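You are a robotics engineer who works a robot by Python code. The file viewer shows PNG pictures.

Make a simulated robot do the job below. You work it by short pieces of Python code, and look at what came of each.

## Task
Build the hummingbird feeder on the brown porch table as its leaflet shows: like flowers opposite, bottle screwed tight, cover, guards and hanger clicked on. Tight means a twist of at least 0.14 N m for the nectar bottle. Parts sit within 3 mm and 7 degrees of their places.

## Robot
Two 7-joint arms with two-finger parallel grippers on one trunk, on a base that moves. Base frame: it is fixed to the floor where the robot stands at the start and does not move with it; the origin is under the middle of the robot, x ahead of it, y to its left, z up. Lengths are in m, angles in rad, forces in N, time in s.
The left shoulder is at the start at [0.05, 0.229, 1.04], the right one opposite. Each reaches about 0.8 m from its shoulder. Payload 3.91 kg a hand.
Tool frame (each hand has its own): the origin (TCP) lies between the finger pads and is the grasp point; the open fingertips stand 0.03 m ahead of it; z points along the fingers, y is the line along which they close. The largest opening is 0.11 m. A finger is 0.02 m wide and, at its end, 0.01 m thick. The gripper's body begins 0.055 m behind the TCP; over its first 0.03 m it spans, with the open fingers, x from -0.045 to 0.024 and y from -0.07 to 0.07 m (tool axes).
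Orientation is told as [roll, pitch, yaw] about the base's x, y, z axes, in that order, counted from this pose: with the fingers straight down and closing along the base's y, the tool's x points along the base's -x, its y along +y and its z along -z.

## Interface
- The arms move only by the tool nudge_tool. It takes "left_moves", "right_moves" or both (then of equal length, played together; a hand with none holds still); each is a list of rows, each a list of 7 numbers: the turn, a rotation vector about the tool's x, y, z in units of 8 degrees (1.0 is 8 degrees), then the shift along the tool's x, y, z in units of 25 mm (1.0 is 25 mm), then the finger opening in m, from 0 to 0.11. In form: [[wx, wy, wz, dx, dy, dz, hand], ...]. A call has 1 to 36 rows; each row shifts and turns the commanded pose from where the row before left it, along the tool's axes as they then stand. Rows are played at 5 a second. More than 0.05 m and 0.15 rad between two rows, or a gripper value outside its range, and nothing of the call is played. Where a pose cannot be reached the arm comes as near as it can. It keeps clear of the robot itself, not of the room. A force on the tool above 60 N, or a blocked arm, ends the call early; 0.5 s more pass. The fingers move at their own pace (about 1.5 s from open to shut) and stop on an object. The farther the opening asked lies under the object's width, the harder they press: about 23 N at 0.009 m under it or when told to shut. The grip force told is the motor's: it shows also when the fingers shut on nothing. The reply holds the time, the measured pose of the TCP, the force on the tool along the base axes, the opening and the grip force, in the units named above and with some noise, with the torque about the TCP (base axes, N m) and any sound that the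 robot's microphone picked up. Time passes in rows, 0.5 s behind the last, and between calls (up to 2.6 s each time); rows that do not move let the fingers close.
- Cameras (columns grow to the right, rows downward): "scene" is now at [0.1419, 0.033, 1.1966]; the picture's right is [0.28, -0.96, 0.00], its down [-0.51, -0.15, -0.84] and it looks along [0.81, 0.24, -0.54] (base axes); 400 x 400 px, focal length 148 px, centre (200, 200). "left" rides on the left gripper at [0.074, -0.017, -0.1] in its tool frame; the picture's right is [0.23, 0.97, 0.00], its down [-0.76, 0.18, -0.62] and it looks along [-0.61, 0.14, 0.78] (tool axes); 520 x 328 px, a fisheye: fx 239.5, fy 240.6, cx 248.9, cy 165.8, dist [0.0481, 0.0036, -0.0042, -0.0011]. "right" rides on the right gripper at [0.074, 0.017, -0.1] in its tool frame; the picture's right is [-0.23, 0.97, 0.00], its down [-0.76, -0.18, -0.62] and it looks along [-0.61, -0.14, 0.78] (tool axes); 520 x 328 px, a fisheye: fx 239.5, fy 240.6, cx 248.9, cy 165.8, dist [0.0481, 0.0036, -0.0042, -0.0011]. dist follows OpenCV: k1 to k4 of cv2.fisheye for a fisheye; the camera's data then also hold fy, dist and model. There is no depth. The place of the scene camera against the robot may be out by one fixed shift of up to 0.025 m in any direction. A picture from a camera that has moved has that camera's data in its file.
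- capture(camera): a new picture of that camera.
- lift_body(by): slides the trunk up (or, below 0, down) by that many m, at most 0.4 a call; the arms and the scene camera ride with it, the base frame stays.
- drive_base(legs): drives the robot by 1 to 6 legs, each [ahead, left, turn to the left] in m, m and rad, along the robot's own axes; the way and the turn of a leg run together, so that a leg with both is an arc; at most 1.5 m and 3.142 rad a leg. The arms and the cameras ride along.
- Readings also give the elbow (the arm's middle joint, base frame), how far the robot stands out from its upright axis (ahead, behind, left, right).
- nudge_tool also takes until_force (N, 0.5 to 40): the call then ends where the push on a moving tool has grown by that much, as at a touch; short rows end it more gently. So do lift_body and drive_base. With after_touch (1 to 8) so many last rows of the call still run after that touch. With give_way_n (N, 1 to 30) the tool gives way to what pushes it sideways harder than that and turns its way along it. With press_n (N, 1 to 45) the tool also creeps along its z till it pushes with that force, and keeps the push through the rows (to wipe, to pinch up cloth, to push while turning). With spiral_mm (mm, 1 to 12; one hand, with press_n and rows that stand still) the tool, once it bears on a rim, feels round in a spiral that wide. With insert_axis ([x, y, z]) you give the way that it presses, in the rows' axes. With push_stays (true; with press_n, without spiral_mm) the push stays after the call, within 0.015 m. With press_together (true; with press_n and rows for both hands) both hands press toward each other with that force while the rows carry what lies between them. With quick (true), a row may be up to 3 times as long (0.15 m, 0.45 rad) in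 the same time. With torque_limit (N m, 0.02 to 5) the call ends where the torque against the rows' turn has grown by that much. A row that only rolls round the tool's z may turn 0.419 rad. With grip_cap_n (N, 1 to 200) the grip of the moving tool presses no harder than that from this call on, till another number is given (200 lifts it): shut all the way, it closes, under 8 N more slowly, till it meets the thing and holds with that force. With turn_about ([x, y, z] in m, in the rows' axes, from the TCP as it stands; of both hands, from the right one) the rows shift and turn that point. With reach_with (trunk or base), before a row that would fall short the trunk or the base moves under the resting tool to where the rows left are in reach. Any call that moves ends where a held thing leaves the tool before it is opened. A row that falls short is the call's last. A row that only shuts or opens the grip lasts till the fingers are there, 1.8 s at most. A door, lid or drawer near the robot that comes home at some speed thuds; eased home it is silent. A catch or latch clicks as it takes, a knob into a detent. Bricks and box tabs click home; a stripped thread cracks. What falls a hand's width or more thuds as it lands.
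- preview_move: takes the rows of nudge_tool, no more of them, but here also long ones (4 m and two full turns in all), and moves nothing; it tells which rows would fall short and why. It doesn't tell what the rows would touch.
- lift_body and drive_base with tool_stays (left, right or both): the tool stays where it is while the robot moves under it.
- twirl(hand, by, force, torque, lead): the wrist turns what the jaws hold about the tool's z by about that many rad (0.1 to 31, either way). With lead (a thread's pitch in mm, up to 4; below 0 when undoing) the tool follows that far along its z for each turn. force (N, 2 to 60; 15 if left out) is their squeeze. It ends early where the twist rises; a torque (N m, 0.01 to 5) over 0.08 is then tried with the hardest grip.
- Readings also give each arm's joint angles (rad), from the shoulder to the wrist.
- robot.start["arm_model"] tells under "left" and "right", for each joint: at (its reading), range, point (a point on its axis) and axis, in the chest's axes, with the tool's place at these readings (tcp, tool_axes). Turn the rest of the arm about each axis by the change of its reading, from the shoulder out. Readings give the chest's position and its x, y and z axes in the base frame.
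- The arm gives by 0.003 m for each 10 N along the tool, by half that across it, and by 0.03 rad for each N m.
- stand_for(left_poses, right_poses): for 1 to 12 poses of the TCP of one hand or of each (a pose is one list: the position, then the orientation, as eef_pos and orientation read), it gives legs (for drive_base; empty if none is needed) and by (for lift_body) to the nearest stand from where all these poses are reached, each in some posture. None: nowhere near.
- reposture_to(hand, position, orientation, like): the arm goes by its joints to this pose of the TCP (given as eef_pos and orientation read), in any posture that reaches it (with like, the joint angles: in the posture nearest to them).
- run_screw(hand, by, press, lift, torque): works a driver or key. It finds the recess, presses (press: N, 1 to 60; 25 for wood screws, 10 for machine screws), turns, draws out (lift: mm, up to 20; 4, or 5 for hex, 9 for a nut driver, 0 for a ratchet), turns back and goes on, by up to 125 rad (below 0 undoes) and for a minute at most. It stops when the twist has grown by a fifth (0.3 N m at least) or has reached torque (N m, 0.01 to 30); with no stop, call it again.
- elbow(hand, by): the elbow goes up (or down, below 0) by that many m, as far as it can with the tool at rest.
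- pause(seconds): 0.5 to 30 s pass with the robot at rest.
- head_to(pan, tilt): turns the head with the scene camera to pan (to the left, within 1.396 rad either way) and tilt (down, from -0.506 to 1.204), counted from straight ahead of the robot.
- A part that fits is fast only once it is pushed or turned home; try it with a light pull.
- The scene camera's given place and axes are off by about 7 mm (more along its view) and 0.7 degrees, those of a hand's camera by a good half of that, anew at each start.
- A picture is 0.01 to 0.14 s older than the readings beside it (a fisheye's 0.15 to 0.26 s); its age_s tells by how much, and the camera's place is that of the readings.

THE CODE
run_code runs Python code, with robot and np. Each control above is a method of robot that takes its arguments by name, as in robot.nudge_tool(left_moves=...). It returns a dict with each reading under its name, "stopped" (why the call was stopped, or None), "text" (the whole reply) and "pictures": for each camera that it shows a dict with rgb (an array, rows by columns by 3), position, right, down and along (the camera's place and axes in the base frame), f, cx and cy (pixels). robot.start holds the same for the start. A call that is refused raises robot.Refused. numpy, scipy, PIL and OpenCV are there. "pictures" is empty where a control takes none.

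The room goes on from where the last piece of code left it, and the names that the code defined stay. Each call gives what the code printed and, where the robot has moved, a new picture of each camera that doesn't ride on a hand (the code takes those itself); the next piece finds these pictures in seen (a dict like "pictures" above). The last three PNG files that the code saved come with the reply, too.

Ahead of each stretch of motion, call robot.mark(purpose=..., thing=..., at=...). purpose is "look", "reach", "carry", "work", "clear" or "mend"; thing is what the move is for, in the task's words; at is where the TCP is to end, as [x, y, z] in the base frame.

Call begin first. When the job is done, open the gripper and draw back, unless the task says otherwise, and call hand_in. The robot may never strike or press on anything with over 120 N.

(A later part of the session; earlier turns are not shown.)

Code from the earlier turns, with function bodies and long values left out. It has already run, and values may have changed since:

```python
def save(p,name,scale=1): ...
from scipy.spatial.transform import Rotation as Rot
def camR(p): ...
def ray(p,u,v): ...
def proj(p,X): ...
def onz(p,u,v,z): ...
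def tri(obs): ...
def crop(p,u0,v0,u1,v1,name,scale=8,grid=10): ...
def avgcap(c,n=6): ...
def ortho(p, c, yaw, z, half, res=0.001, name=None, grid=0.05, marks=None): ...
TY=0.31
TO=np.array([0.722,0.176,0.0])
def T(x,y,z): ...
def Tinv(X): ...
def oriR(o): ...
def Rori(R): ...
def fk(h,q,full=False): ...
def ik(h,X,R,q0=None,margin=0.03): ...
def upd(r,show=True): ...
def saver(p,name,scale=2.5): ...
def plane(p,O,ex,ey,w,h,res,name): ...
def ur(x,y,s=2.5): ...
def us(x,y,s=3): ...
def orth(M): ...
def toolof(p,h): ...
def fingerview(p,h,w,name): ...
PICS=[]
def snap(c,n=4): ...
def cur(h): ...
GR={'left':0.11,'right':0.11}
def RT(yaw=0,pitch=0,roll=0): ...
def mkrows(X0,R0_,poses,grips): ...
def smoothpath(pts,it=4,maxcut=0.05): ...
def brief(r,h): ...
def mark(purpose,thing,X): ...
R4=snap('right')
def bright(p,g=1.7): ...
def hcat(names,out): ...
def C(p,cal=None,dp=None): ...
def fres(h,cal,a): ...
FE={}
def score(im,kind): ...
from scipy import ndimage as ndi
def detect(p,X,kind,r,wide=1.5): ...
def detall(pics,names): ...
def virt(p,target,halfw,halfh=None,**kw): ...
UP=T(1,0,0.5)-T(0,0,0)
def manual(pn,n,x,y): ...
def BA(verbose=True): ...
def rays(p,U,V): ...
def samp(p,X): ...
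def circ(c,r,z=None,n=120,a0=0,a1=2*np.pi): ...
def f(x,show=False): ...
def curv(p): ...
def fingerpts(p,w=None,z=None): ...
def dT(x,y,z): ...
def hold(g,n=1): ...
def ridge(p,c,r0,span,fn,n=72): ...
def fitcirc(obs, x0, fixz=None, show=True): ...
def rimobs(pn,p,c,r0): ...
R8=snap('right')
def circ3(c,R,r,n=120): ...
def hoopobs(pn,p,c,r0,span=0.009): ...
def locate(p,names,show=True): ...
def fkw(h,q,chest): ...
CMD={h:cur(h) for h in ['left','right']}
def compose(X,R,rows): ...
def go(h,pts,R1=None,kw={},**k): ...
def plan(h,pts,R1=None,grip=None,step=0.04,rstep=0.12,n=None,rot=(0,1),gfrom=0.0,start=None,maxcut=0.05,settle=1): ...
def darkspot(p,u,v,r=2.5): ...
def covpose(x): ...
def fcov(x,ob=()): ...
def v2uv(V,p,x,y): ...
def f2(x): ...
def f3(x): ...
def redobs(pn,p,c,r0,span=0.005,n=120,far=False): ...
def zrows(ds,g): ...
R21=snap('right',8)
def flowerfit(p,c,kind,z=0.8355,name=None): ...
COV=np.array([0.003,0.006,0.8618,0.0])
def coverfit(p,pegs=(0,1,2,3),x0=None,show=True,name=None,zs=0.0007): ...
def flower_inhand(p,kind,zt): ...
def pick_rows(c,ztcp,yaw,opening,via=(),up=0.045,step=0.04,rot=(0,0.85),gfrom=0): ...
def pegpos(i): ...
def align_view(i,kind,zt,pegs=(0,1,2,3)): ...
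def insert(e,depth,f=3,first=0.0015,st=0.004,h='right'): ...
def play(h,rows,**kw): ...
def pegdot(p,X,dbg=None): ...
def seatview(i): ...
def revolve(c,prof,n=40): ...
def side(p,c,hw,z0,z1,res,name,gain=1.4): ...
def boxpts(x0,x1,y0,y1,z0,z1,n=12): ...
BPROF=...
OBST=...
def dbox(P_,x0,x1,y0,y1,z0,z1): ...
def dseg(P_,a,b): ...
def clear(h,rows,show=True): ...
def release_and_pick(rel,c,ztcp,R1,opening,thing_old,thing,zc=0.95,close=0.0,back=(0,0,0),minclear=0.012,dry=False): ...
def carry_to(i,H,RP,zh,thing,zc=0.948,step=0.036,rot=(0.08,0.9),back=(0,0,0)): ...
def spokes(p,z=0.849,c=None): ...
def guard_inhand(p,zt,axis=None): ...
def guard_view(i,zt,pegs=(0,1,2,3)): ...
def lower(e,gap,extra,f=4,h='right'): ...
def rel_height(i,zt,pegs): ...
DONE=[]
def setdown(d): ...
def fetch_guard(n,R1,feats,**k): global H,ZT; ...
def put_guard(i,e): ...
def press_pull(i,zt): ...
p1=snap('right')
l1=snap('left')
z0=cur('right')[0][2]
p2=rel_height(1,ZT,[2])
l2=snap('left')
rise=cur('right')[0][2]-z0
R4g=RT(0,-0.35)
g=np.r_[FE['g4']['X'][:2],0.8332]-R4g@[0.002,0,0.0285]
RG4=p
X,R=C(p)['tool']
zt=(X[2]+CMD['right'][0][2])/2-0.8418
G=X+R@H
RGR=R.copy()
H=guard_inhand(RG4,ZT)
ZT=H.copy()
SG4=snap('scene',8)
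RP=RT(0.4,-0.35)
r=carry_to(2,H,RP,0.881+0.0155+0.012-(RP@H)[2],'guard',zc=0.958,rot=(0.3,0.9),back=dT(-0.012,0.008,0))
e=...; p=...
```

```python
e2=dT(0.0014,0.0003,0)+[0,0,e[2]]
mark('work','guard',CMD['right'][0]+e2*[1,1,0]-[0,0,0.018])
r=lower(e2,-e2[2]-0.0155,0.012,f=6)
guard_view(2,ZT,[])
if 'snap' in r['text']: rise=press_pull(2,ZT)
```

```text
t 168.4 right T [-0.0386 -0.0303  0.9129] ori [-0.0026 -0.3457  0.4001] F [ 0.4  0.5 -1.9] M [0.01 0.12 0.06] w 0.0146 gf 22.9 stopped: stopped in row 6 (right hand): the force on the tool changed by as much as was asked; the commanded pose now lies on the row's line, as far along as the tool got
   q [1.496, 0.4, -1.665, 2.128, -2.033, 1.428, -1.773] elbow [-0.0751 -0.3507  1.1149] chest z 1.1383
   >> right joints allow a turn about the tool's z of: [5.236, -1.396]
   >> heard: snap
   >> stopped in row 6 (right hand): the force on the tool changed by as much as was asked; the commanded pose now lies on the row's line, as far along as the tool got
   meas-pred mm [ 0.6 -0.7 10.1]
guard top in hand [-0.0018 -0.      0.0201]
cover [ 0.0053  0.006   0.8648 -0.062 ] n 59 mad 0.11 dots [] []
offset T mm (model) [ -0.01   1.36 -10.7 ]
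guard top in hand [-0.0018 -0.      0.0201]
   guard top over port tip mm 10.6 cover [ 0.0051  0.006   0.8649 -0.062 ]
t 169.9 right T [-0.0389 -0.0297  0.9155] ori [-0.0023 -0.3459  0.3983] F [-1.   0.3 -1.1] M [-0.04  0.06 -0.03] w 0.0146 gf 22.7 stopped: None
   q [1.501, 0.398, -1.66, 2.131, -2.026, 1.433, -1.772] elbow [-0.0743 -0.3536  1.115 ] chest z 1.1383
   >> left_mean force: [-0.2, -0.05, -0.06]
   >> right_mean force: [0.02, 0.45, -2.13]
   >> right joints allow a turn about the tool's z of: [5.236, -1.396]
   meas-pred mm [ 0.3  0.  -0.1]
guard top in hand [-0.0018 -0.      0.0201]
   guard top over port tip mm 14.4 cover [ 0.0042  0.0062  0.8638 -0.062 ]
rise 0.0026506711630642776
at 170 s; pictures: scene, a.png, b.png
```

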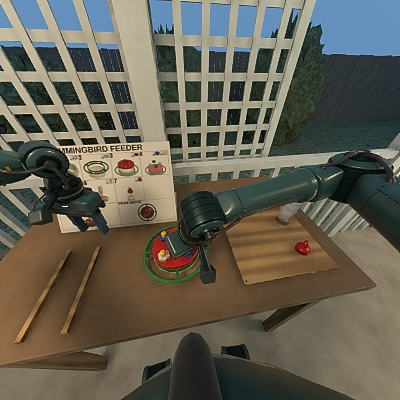

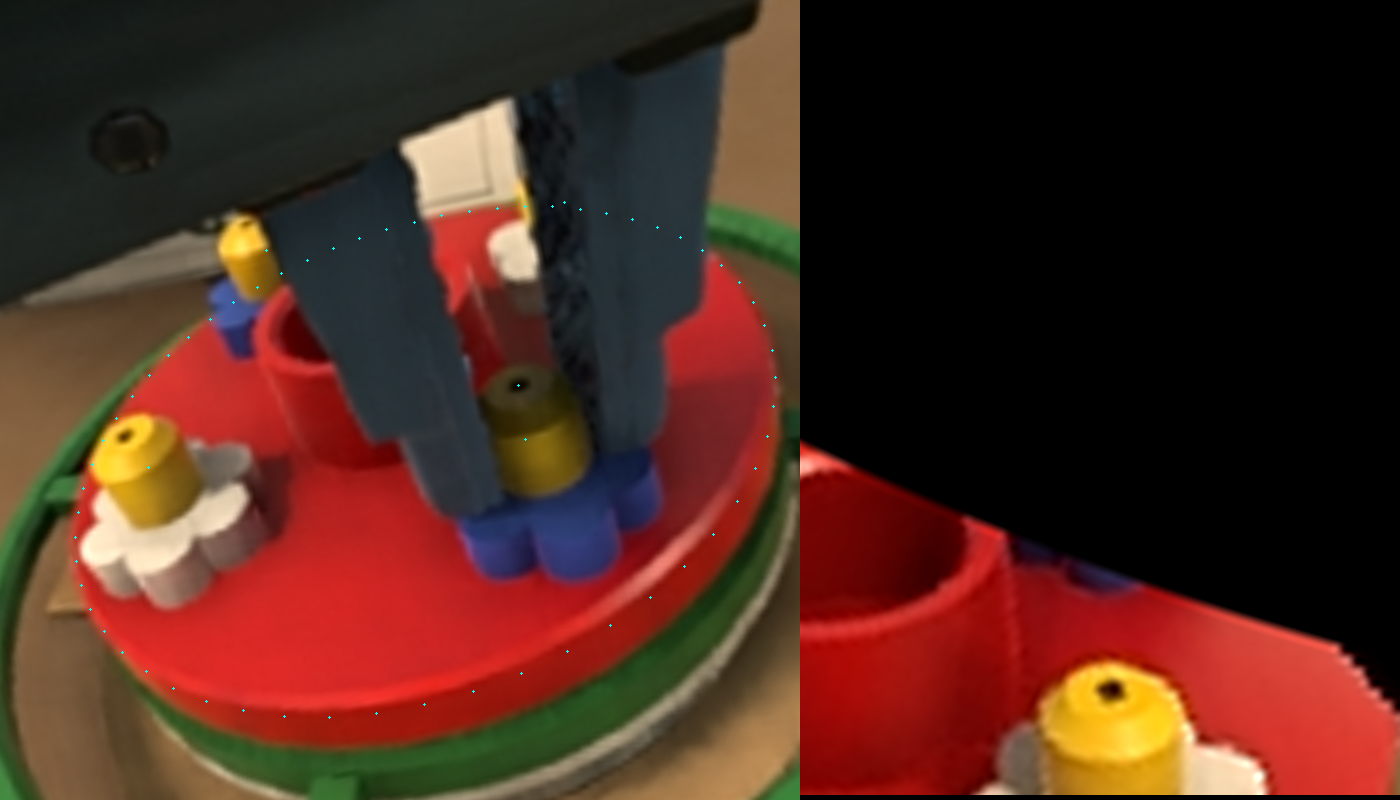

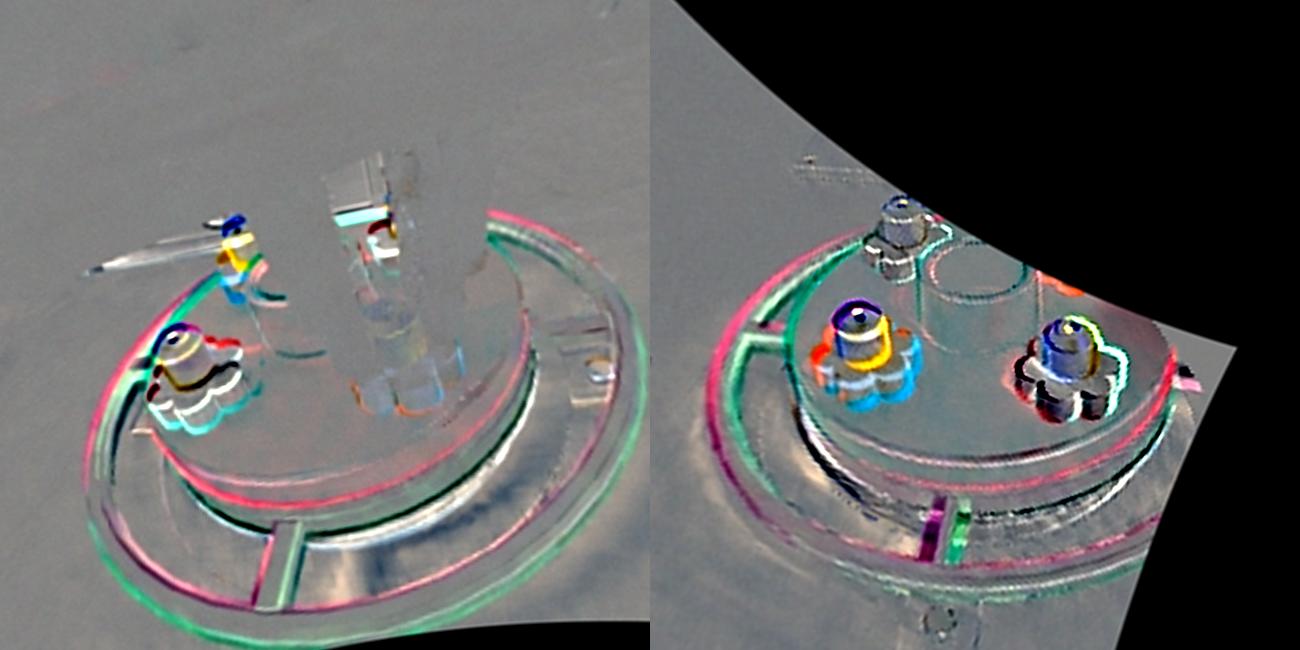

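```python
X,R=CMD['right']; play('right',mkrows(X,R,[(X-[0,0,z],R) for z in (0.0025,0.005,0.0065,0.0078)],[0.0]*4)+hold(0.0,2)); DONE.append(2)
p=snap('right'); l=snap('left'); s_=snap('scene'); coverfit(p,(),zs=0.003); coverfit(l,(),zs=0.003); spokes(p); spokes(l)
virt(bright(C(p),1.3),T(*COV[:3]),0.11,px=700,name='t0.png'); virt(bright(C(l),1.3),T(*COV[:3]),0.11,px=700,name='t1.png'); hcat(['t0.png','t1.png'],'a.png')
BO=T(0.070,-0.412,0.9)
for i,pp_ in enumerate([SG4,R4,R21,RG4]): side(pp_,BO,0.055,0.78,1.04,0.0003,'t%d.png'%i)
hcat(['t%d.png'%i for i in range(4)],'b.png')
```

```text
t 171.2 right T [-0.0399 -0.0294  0.9122] ori [ 0.0002 -0.3577  0.3985] F [-0.9  0.9  7.4] M [ 0.04 -0.07  0.03] w 0.0146 gf 22.9 stopped: None
   q [1.492, 0.4, -1.669, 2.135, -2.051, 1.424, -1.766] elbow [-0.0732 -0.355   1.1129] chest z 1.1384
   >> left_mean force: [0.08, 0.33, -0.12]
   >> right_mean force: [-1.1, 0.53, 6.76]
   >> right joints allow a turn about the tool's z of: [5.236, -1.396]
   meas-pred mm [-0.7  0.3  4.4]
cover [ 0.0032  0.0069  0.8635 -0.062 ] n 84 mad 0.22 dots [] []
cover [ 0.0011  0.0025  0.8624 -0.062 ] n 70 mad 0.3 dots [] []
ring centre [0.0043 0.0084 0.8457] spokes deg {'near': -1.5, 'right': -2.4}
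ring centre [0.0004 0.0088 0.8457] spokes deg {'far': -1.7, 'left': -1.0}
t0.png right dir [-0.7534 -0.6575] elev 35.0
t1.png right dir [-0.9383  0.346 ] elev 31.0
t2.png right dir [-0.7571 -0.6533] elev 23.0
t3.png right dir [-0.0969 -0.9953] elev 7.0
at 171 s; pictures: scene, a.png, b.png
```

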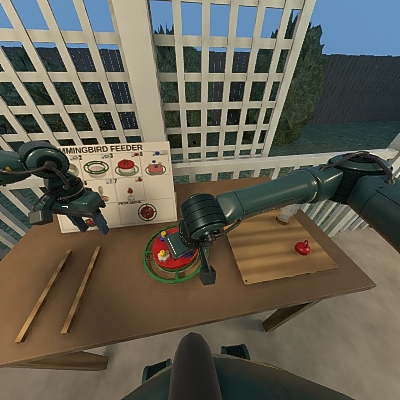

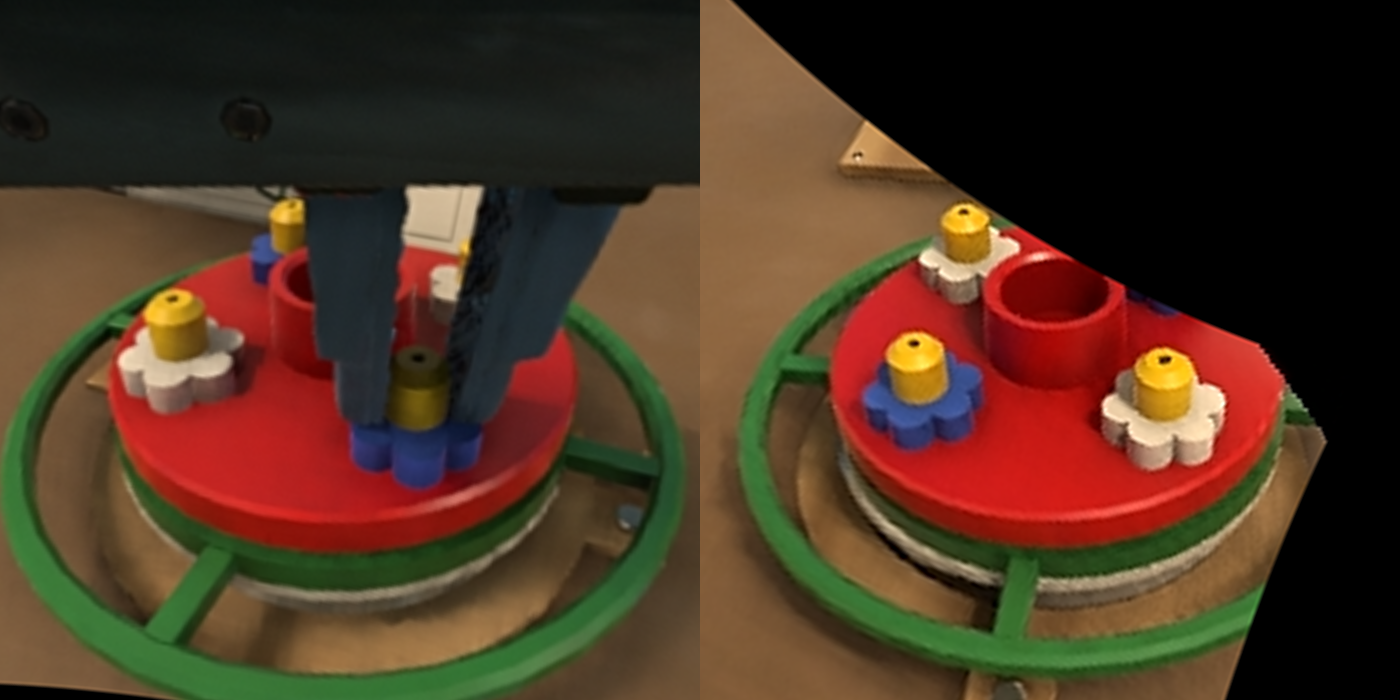

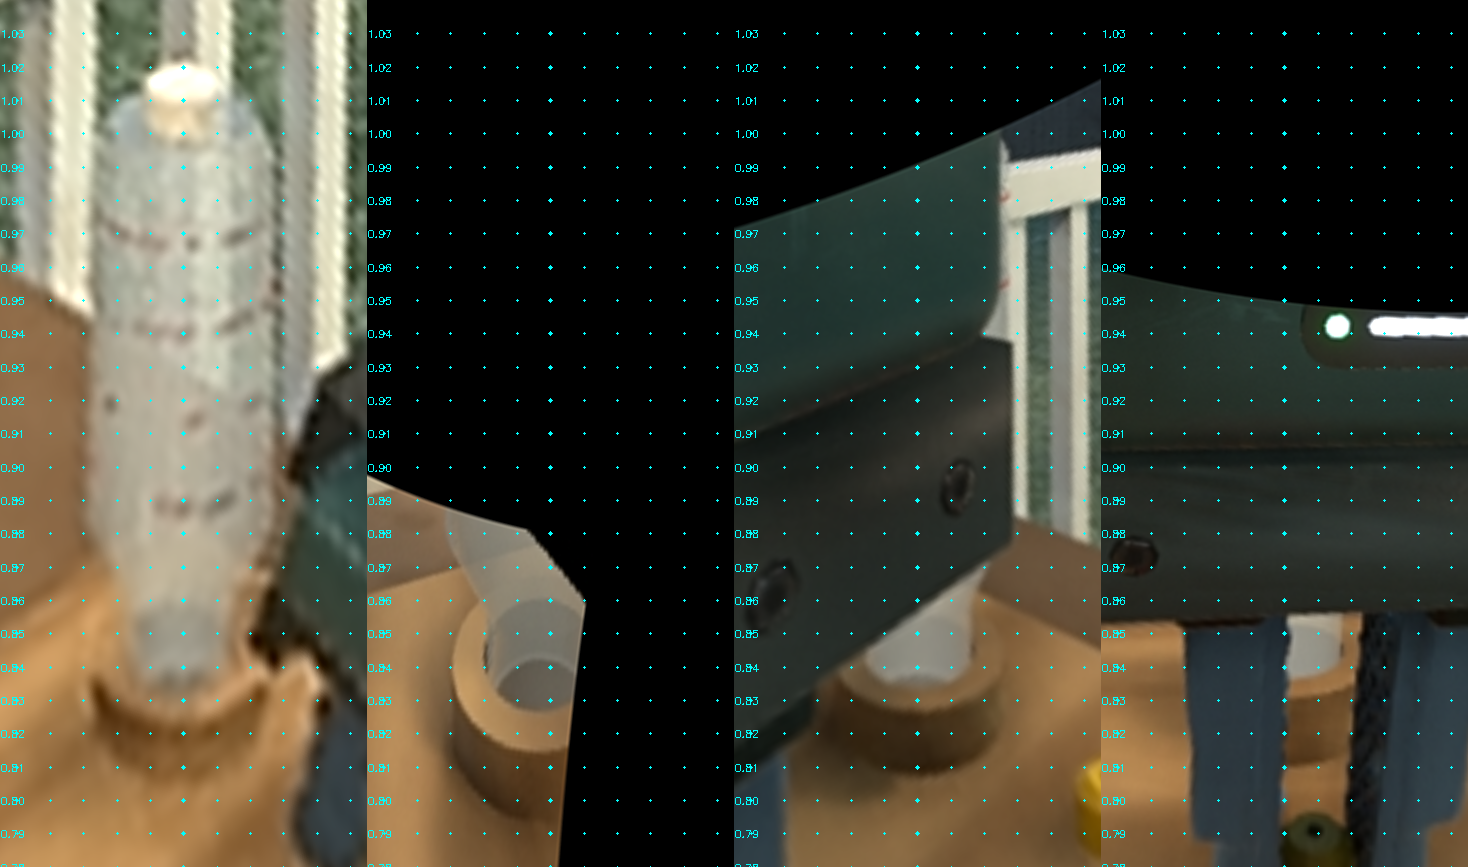

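```python
Ls=[q for q in PICS if q['cam']=='left']; Rs=[q for q in PICS if q['cam']=='right']
Lh=Ls[-5]; print(len(Ls),[Tinv(q['tool'][0]).round(4) for q in Rs[-6:]])
def gdot(p,X):
    q=C(p); v=virt(q,X,0.010,px=120,up=UP); im=v['rgb'].astype(float); g=ndi.gaussian_filter(im[...,0]+im[...,1]-2*im[...,2],2)
    k=ndi.grey_closing(g,size=(29,29))-g; yy,xx=np.mgrid[:120,:120]; k[np.hypot(xx-60,yy-60)>42]=0; k[im[...,1]<0.5*im[...,0]]=0
    i=np.unravel_index(k.argmax(),k.shape); w=(k-0.5*k.max()).clip(0)*(np.hypot(yy-i[0],xx-i[1])<12); y,x=ndi.center_of_mass(w)
    return proj(q,v['position']+ray(v,x,y))
for n,q in [('hover',Ls[-5]),('stop',Ls[-4]),('pull',Ls[-2]),('now',Ls[-1])]:
    q2=dict(Lh); q2['rgb']=q['rgb']
    print(n,[gdot(q2,pegpos(i)+[0,0,0.009]).round(1) for i in (0,1,3)], detect(q2,FE['jL']['X'],'screw',0.009)[0].round(1))
for i,q in enumerate([Ls[-5],Ls[-1]]):
    q2=dict(Lh); q2['rgb']=q['rgb']; virt(bright(C(q2),1.5),T(0.003,0.03,0.85),0.1,px=750,name='t%d.png'%i)
hcat(['t0.png','t1.png'],'a.png')
for i,q in enumerate([Rs[-5],Rs[-1]]): virt(bright(C(q),1.8),T(-0.05,-0.03,0.835),0.06,px=750,name='t%d.png'%i)
hcat(['t0.png','t1.png'],'b.png')
```

```text
48 [array([-0.0023, -0.4113,  0.8606]), array([-0.0411, -0.0292,  0.9269]), array([-0.0386, -0.0303,  0.9129]), array([-0.0386, -0.0303,  0.9129]), array([-0.0389, -0.0297,  0.9155]), array([-0.0399, -0.0294,  0.9122])]
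hover [array([ 41.8, 123.7]), array([16.7, 55.1]), array([  3.7, 129.7])] [104.6  56.6]
stop [array([ 40.6, 124. ]), array([13. , 55.7]), array([  2.6, 131.4])] [104.3  57.1]
pull [array([ 41.7, 121.7]), array([11.9, 54.6]), array([  3.2, 131.6])] [104.2  56.5]
now [array([ 42.5, 121.8]), array([14.2, 54.2]), array([  4.4, 131.2])] [104.4  56.2]
at 171 s; pictures: a.png, b.png
```

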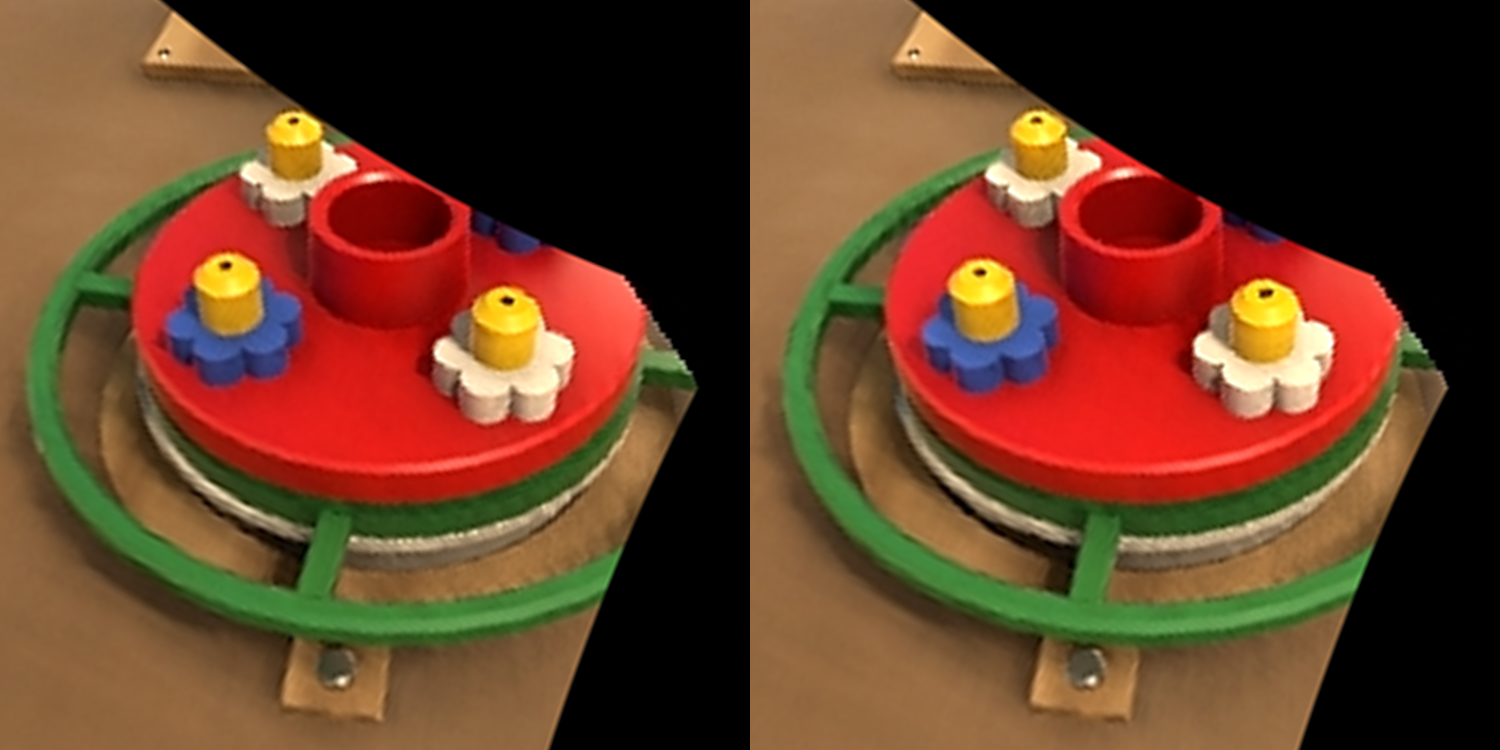

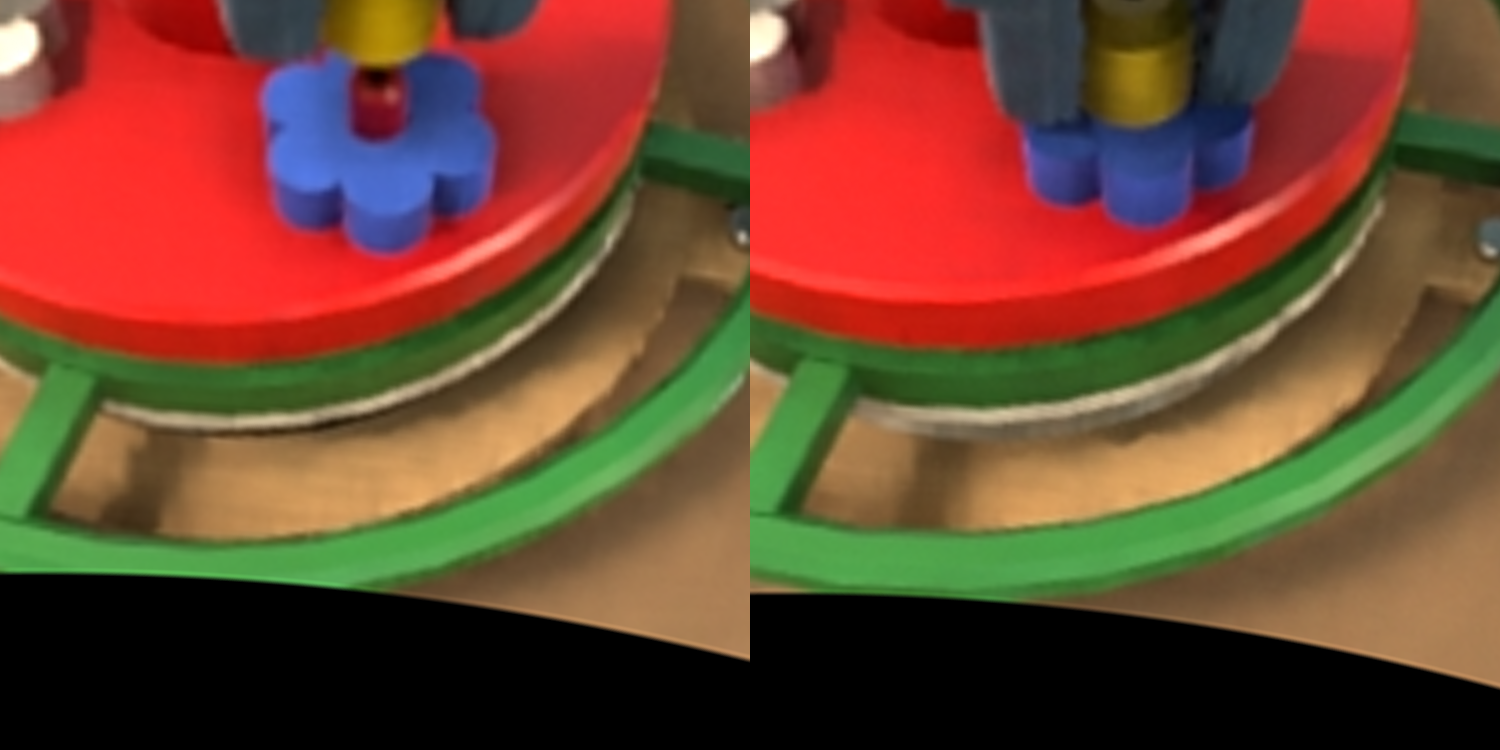

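```python
X,R=CMD['right']
mark('mend','basin',X+dT(0.002,0.0004,0.0003))
ds=[(0,0,0.003),(0.0005,0.0002,0.0055),(0.003,0.001,0.0055),(0.003,0.001,0.005),(0.0027,0.0008,0.0025),(0.002,0.0004,0.0003)]
play('right',mkrows(X,R,[(X+dT(*d),R) for d in ds],[0.0]*6)+hold(0.0,2))
p=snap('right'); l=snap('left'); spokes(p); spokes(l)
q2=dict(Lh); q2['rgb']=l['rgb']; print([gdot(q2,pegpos(i)+[0,0,0.009]).round(1) for i in (0,1,3)])
virt(bright(C(q2),1.5),T(0.003,0.03,0.85),0.1,px=750,name='t0.png'); virt(bright(C(p),1.8),T(-0.05,-0.03,0.835),0.06,px=750,name='t1.png')
hcat(['t0.png','t1.png'],'b.png')
```

```text
t 172.9 right T [-0.0378 -0.0292  0.9088] ori [-0.0027 -0.3515  0.3998] F [-1.8 -0.6  0.4] M [ 0.   -0.12  0.01] w 0.0146 gf 22.7 stopped: None
   q [1.491, 0.4, -1.672, 2.124, -2.049, 1.421, -1.773] elbow [-0.0727 -0.3526  1.11  ] chest z 1.1384
   >> left_mean force: [0.13, -0.32, -0.12]
   >> right_mean force: [-0.2, -0.98, 0.15]
   >> right joints allow a turn about the tool's z of: [5.236, -1.396]
   meas-pred mm [-0.6  0.1  0.4]
ring centre [0.0035 0.0079 0.8457] spokes deg {'left': 2.9, 'near': -0.4, 'right': -1.7}
ring centre [0.0012 0.007  0.8457] spokes deg {'far': 0.4, 'left': -0.9}
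[array([ 43.3, 122.1]), array([15.3, 54.1]), array([  5.9, 131.4])]
at 173 s; pictures: scene, b.png
```

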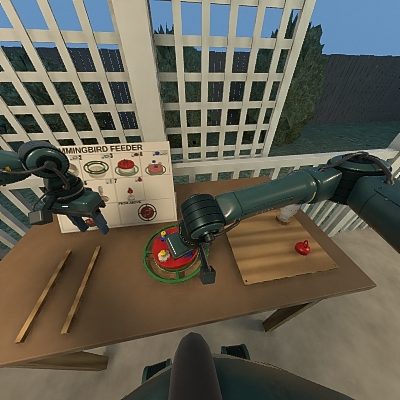

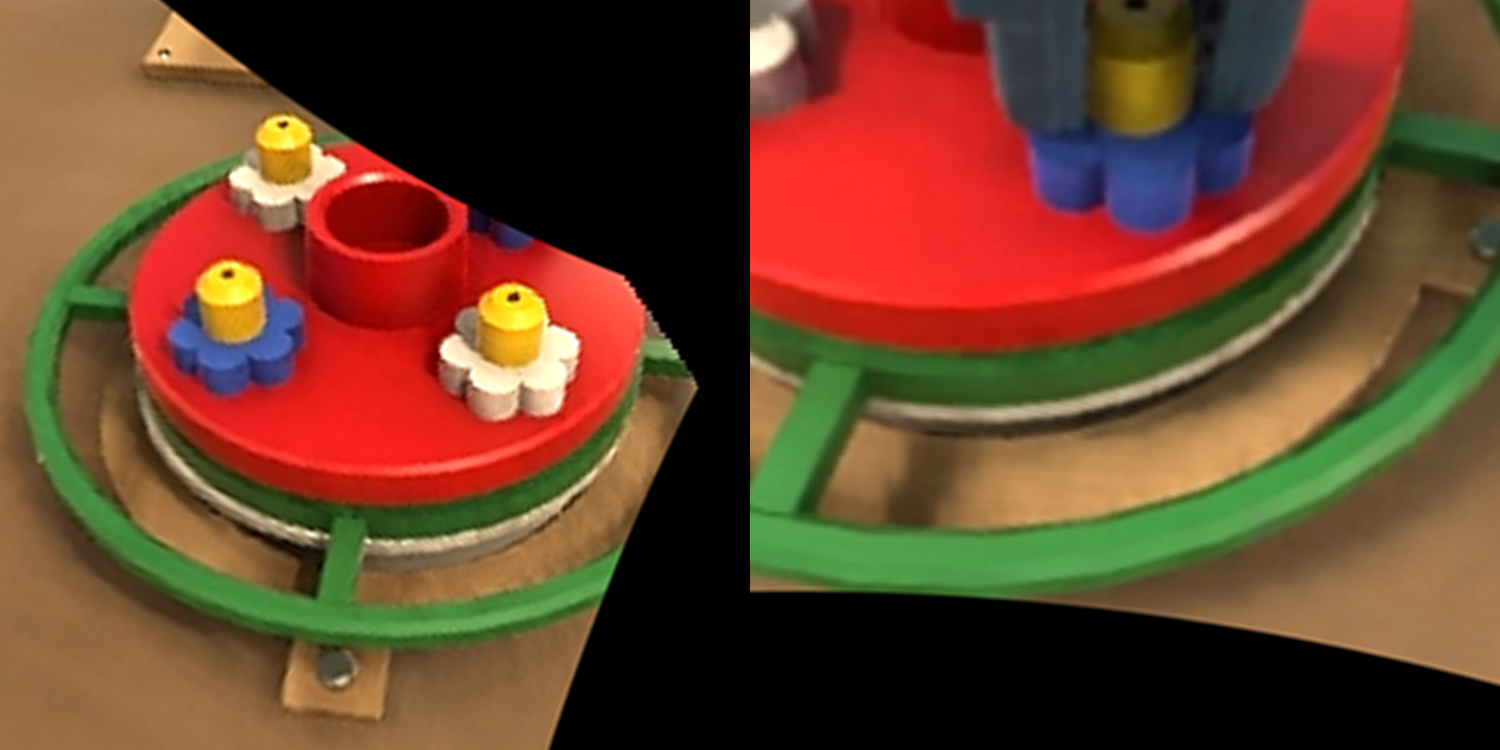

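```python
BO=T(0.072,-0.414,0.9); OBST['bottle']=revolve(BO,BPROF,24)
X=CMD['right'][0]; GR['right']=0.026
rows=plan('right',[X+dT(-0.008,-0.004,0.07),T(0.05,-0.33,1.085),np.r_[BO[:2],1.068]],RT(-0.3),grip=0.076,rot=(0.12,0.85),gfrom=0.2,maxcut=0.05,settle=2)
pv=robot.preview_move(right_moves=rows); print(len(rows),pv['text']); cl=clear('right',rows)
if 'every row is in reach' in pv['text'] and cl>0.012:
    mark('clear','guard',X); play('right',hold(0.026,1))
    mark('reach','nectar bottle',np.r_[BO[:2],0.976]); play('right',rows)
    RB=snap('right',6); SB=snap('scene',8); LB=snap('left',6)
    saver(RB,'a.png',2)
    V0=virt(bright(C(RB),1.2),np.r_[BO[:2],0.97],0.06,px=750,name='t0.png',up=UP,overlay=[circ(BO,0.011,z=1.016,n=24),circ(BO,0.027,z=0.985,n=40),circ(BO,0.027,z=0.909,n=40),circ(BO,0.025,z=0.845,n=30)])
    virt(bright(C(SB),1.2),T(*COV[:3]),0.11,px=750,name='t1.png'); hcat(['t0.png','t1.png'],'b.png')
```

```text
20 every row is in reach
clearance {'bottle': (0.021, 'fingers', 16), 'hanger': (0.186, 'fingers', 9)} q end [ 1.75  1.06 -1.44  1.47 -1.51  1.86 -2.42]
t 173.5 right T [-0.0376 -0.0291  0.9083] ori [-0.0019 -0.3521  0.3988] F [1.3 0.3 0.1] M [-0.03  0.02 -0.01] w 0.0267 gf 0.0 stopped: None
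   q [1.489, 0.4, -1.674, 2.124, -2.053, 1.421, -1.772] elbow [-0.0727 -0.3526  1.11  ] chest z 1.1383
   >> left_mean force: [0.36, -0.27, -0.07]
   >> right_mean force: [-0.2, -0.67, -0.01]
   >> right joints allow a turn about the tool's z of: [5.236, -1.396]
   meas-pred mm [-0.4  0.2 -0.1]
t 177.6 right T [ 0.0711 -0.414   1.0691] ori [ 0.0022 -0.0017 -0.3016] F [ 0.1 -0.9  0. ] M [ 0.02  0.02 -0.02] w 0.0758 gf 0.0 stopped: None
   q [1.735, 1.065, -1.414, 1.47, -1.52, 1.876, -2.426] elbow [-0.1999 -0.5133  1.1683] chest z 1.1382
   >> left_mean force: [0.21, -0.13, 0.01]
   >> right_mean force: [0.33, 0.31, 0.15]
   >> right joints allow a turn about the tool's z of: [5.411, -0.524]
   meas-pred mm [-0.7 -0.   1.1]
at 178 s; pictures: scene, a.png, b.png
```

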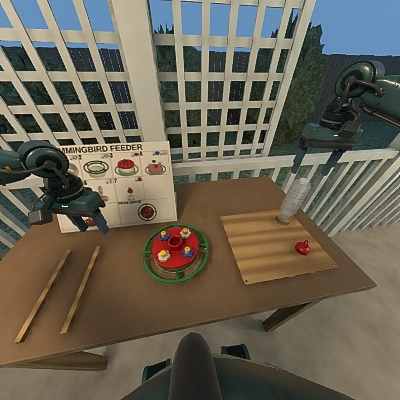

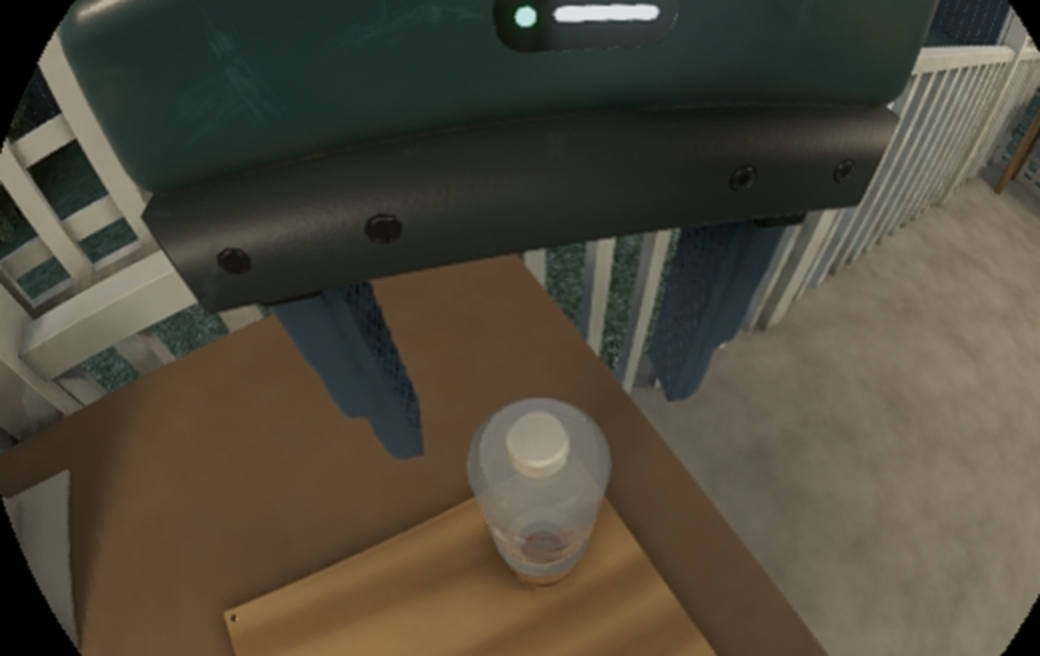

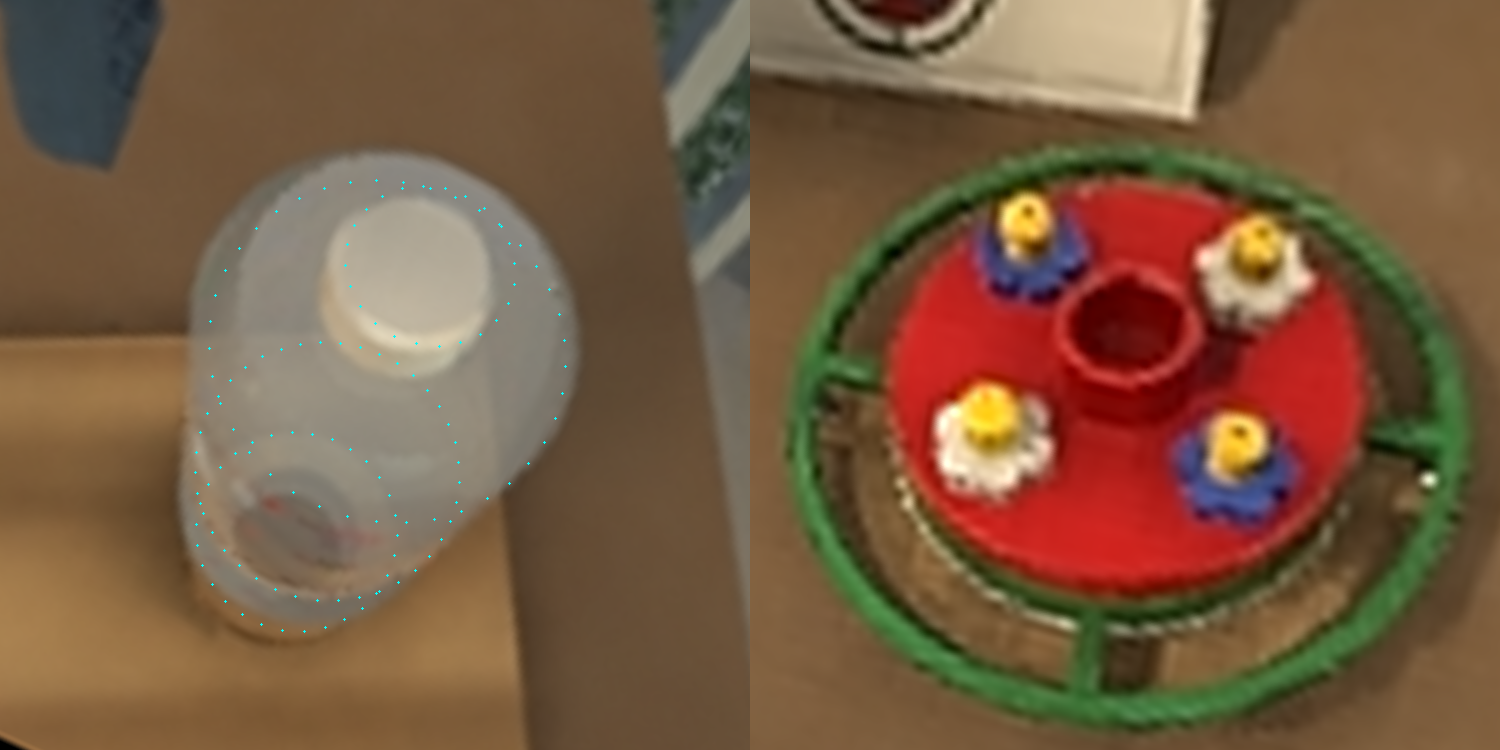

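```python
D=detall({'RB':RB},['sBL']); locate(RB,['sBL'])
uv=v2uv(V0,dict(RB,dp=np.zeros(6)),409,274)
for z in (1.014,1.016,1.018): print(z,Tinv(onz(C(RB),*uv,z)))
V2=virt(C(SB),np.r_[BO[:2],1.0],0.04,px=500,name='t0.png')
ortho(bright(C(RB),1.3),BO,TY,0.845,0.05,0.0002,'t1.png',grid=0.01)
ortho(bright(C(R4),1.3),BO,TY,0.845,0.05,0.0002,'t2.png',grid=0.01)
hcat(['t0.png','t1.png','t2.png'],'a.png')
for i,q in enumerate([R21,RG4,R8]): ortho(bright(C(q),1.3),BO,TY,0.845,0.05,0.0002,'t%d.png'%i,grid=0.01)
hcat(['t0.png','t1.png','t2.png'],'b.png')
```

```text
located ['sBL'] res [0.1] dp [ 0.3 -0.7 -0.3 -0.6 -0.2 -0.2] T [ 0.0712 -0.4148  1.0687]
1.014 [ 0.0714 -0.4122  1.014 ]
1.016 [ 0.0706 -0.4118  1.016 ]
1.018 [ 0.0698 -0.4114  1.018 ]
at 178 s; pictures: a.png, b.png
```

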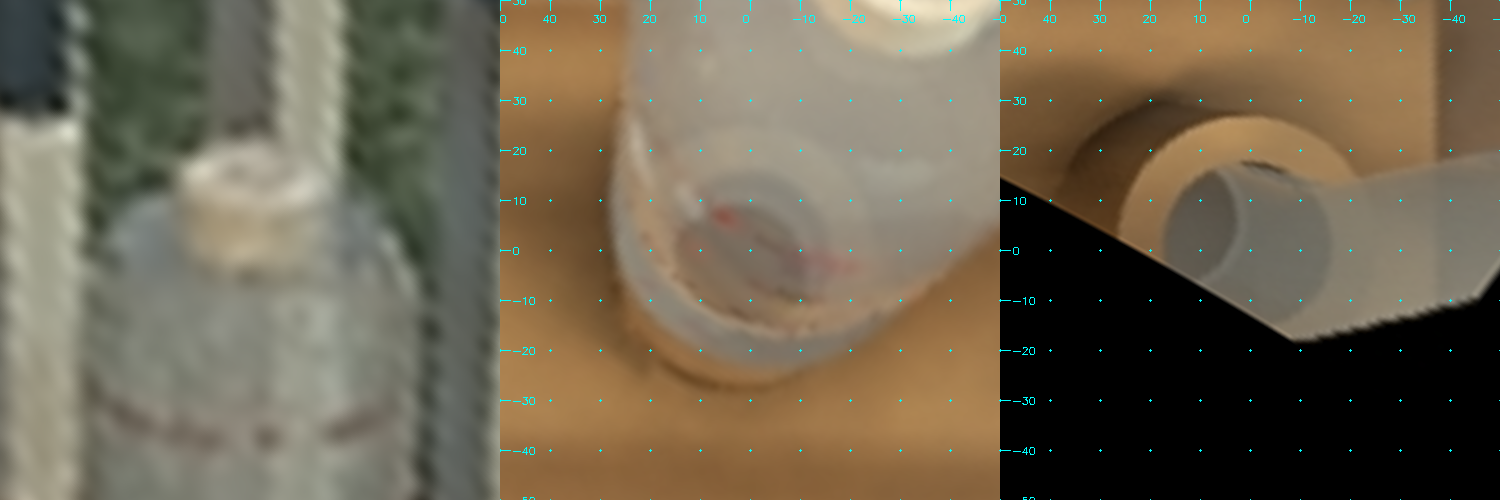

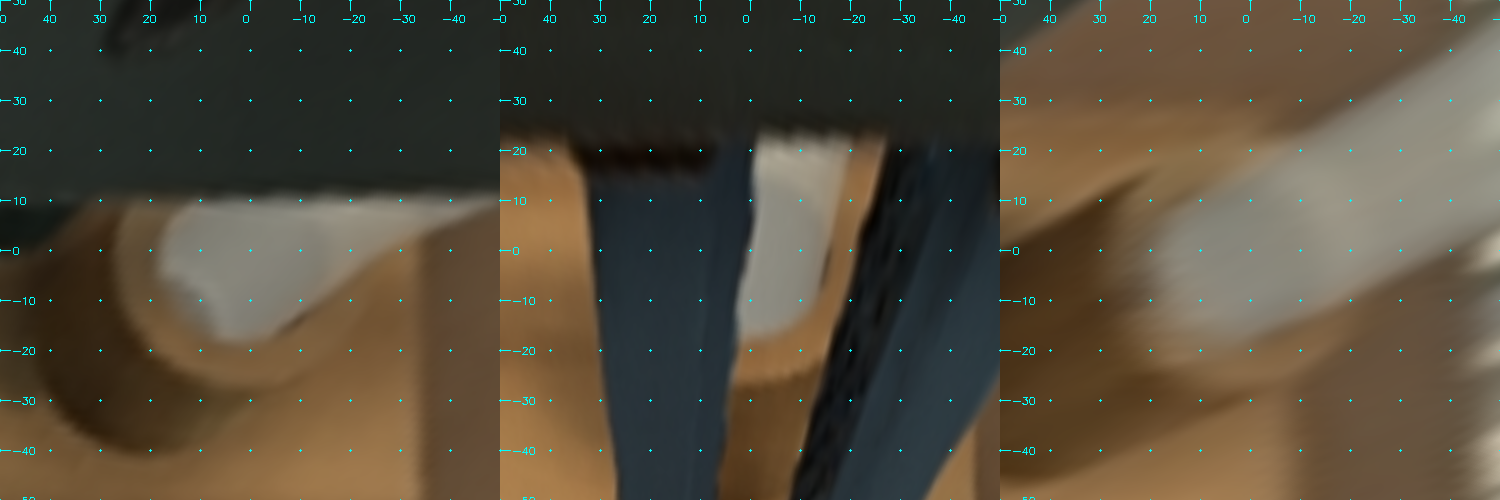

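```python
X,R=C(RB)['tool']; BO=T(0.0709,-0.4123,0.9); d=np.r_[BO[:2],0.977]-X; X0=CMD['right'][0]
rows=plan('right',[X0+d*[1,1,0.25],X0+d],step=0.025,settle=1)+hold(0.0,3)
play('right',rows)
RB2=snap('right',6); SB2=snap('scene',6); X,R=C(RB2)['tool']; XB,RBG=X.copy(),R.copy()
V0=virt(bright(C(RB2),1.3),np.r_[BO[:2],0.92],0.06,0.075,px=700,name='t0.png',up=UP,overlay=[circ(X,0.027,z=0.985,n=40),circ(X,0.027,z=0.909,n=40),circ(X,0.027,z=0.889,n=40),circ(X,0.025,z=0.845,n=30)])
side(SB2,BO,0.055,0.80,1.06,0.0003,'t1.png'); hcat(['t0.png','t1.png'],'a.png')
```

```text
t 180.1 right T [ 0.0714 -0.4113  0.9772] ori [ 0.0011 -0.0021 -0.3035] F [-0.4 -0.6  0.1] M [ 0.03 -0.04 -0.03] w 0.0535 gf 23.3 stopped: None
   q [1.576, 1.112, -1.489, 1.553, -1.573, 1.656, -2.403] elbow [-0.2102 -0.5199  1.1414] chest z 1.1388
   >> left_mean force: [0.24, -0.03, -0.17]
   >> right_mean force: [-0.05, -0.18, 0.08]
   >> right joints allow a turn about the tool's z of: [5.411, -0.524]
   meas-pred mm [-0.1  0.2  0.9]
t1.png right dir [-0.7528 -0.6582] elev 33.0
at 180 s; pictures: scene, a.png
```

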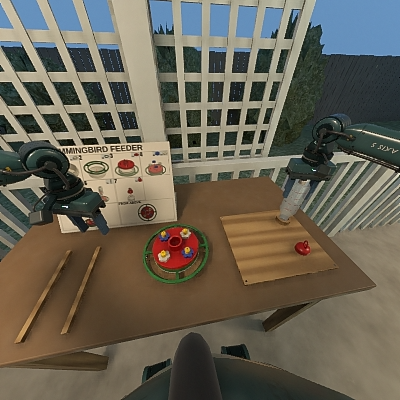

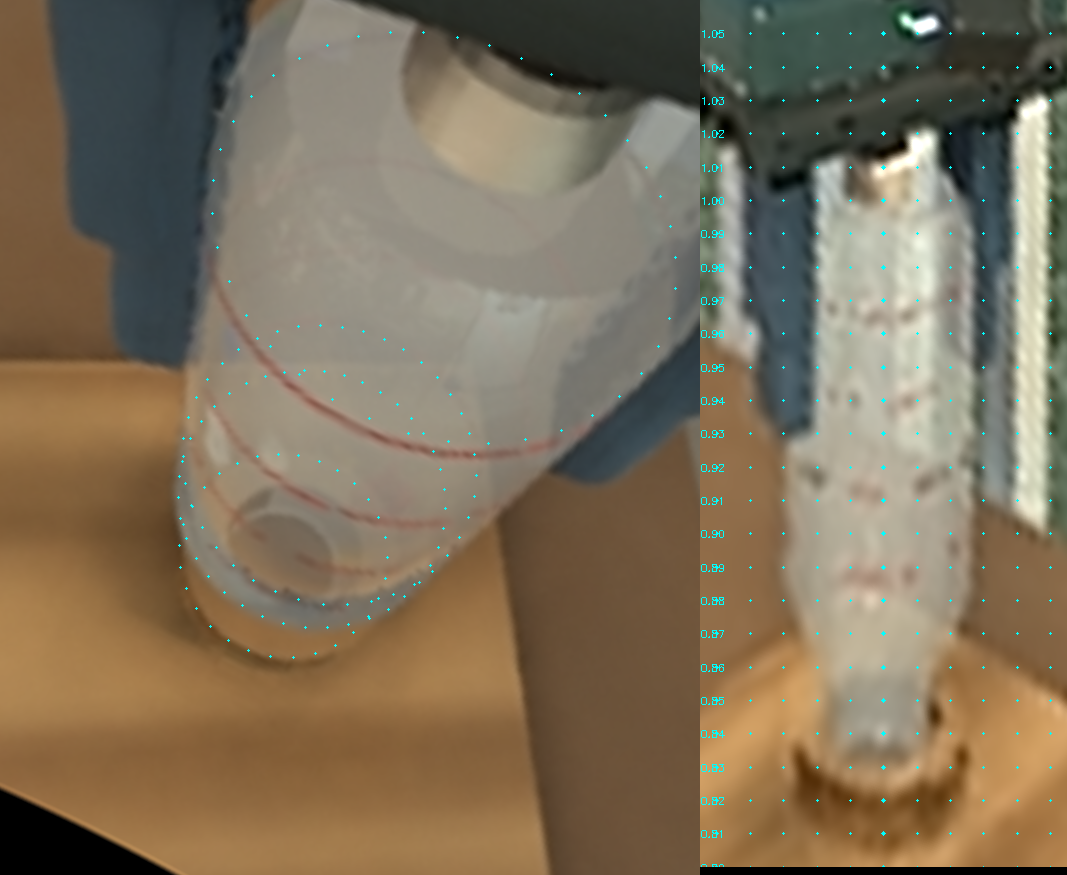

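```python
OBST.pop('bottle')
COV[:]=[0.0033,0.0055,0.862,0.0]
X,R=CMD['right']; RP=Rot.from_euler('z',1.2).as_matrix()@R
goal=T(COV[0],COV[1],1.043)
rows=plan('right',[X+[0,0,0.085],goal+dT(0.002,-0.01,0.03),goal],RP,step=0.032,rot=(0.12,0.92),maxcut=0.045,settle=2)
pv=robot.preview_move(right_moves=rows); print(len(rows),pv['text'])
if 'every row is in reach' in pv['text']:
    mark('carry','nectar bottle',goal-[0,0,0.02]); r=play('right',rows)
    RB3=snap('right',6); SB3=snap('scene',8); LB3=snap('left',6); X,R=C(RB3)['tool']
    x,pp=coverfit(RB3,())
    tip=X+R@RBG.T@[0,0,-0.15]; print('neck',Tinv(tip),'offset',(x[:3]-Tinv(tip))*1000)
    virt(bright(C(RB3),1.3),T(*x[:3]),0.11,px=750,name='t0.png',up=UP,overlay=[circ(T(*x[:3]),0.0701,n=60),circ(tip,0.0155,n=30)])
    side(SB3,T(*x[:3]),0.075,0.80,0.99,0.00025,'t1.png'); hcat(['t0.png','t1.png'],'a.png')
    for i,q in enumerate([RB2,RB3]): crop(bright(q,1.3),160,40,340,220,'t%d.png'%i,4)
    hcat(['t0.png','t1.png'],'b.png')
```

```text
25 every row is in reach
t 185.2 right T [0.0033 0.0045 1.0422] ori [-0.0016 -0.0054  0.8979] F [-0.1  0.  -0.7] M [0. 0. 0.] w 0.0535 gf 22.8 stopped: None
   q [1.696, 0.178, -1.421, 1.602, -1.443, 1.735, -2.601] elbow [-0.0571 -0.2861  1.1791] chest z 1.1385
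   >> left_mean force: [0.19, 0.16, -0.28]
   >> right_mean force: [0.07, -0.33, -0.47]
   >> right joints allow a turn about the tool's z of: [6.283, -0.349]
   meas-pred mm [-0.  -1.  -0.8]
cover [0.0051 0.0077 0.8616 0.    ] n 160 mad 0.17 dots [] []
neck [0.0039 0.0046 0.8922] offset [  1.1728   3.0534 -30.6332]
t1.png right dir [ 0.1333 -0.9911] elev 54.0
at 185 s; pictures: scene, a.png, b.png
```

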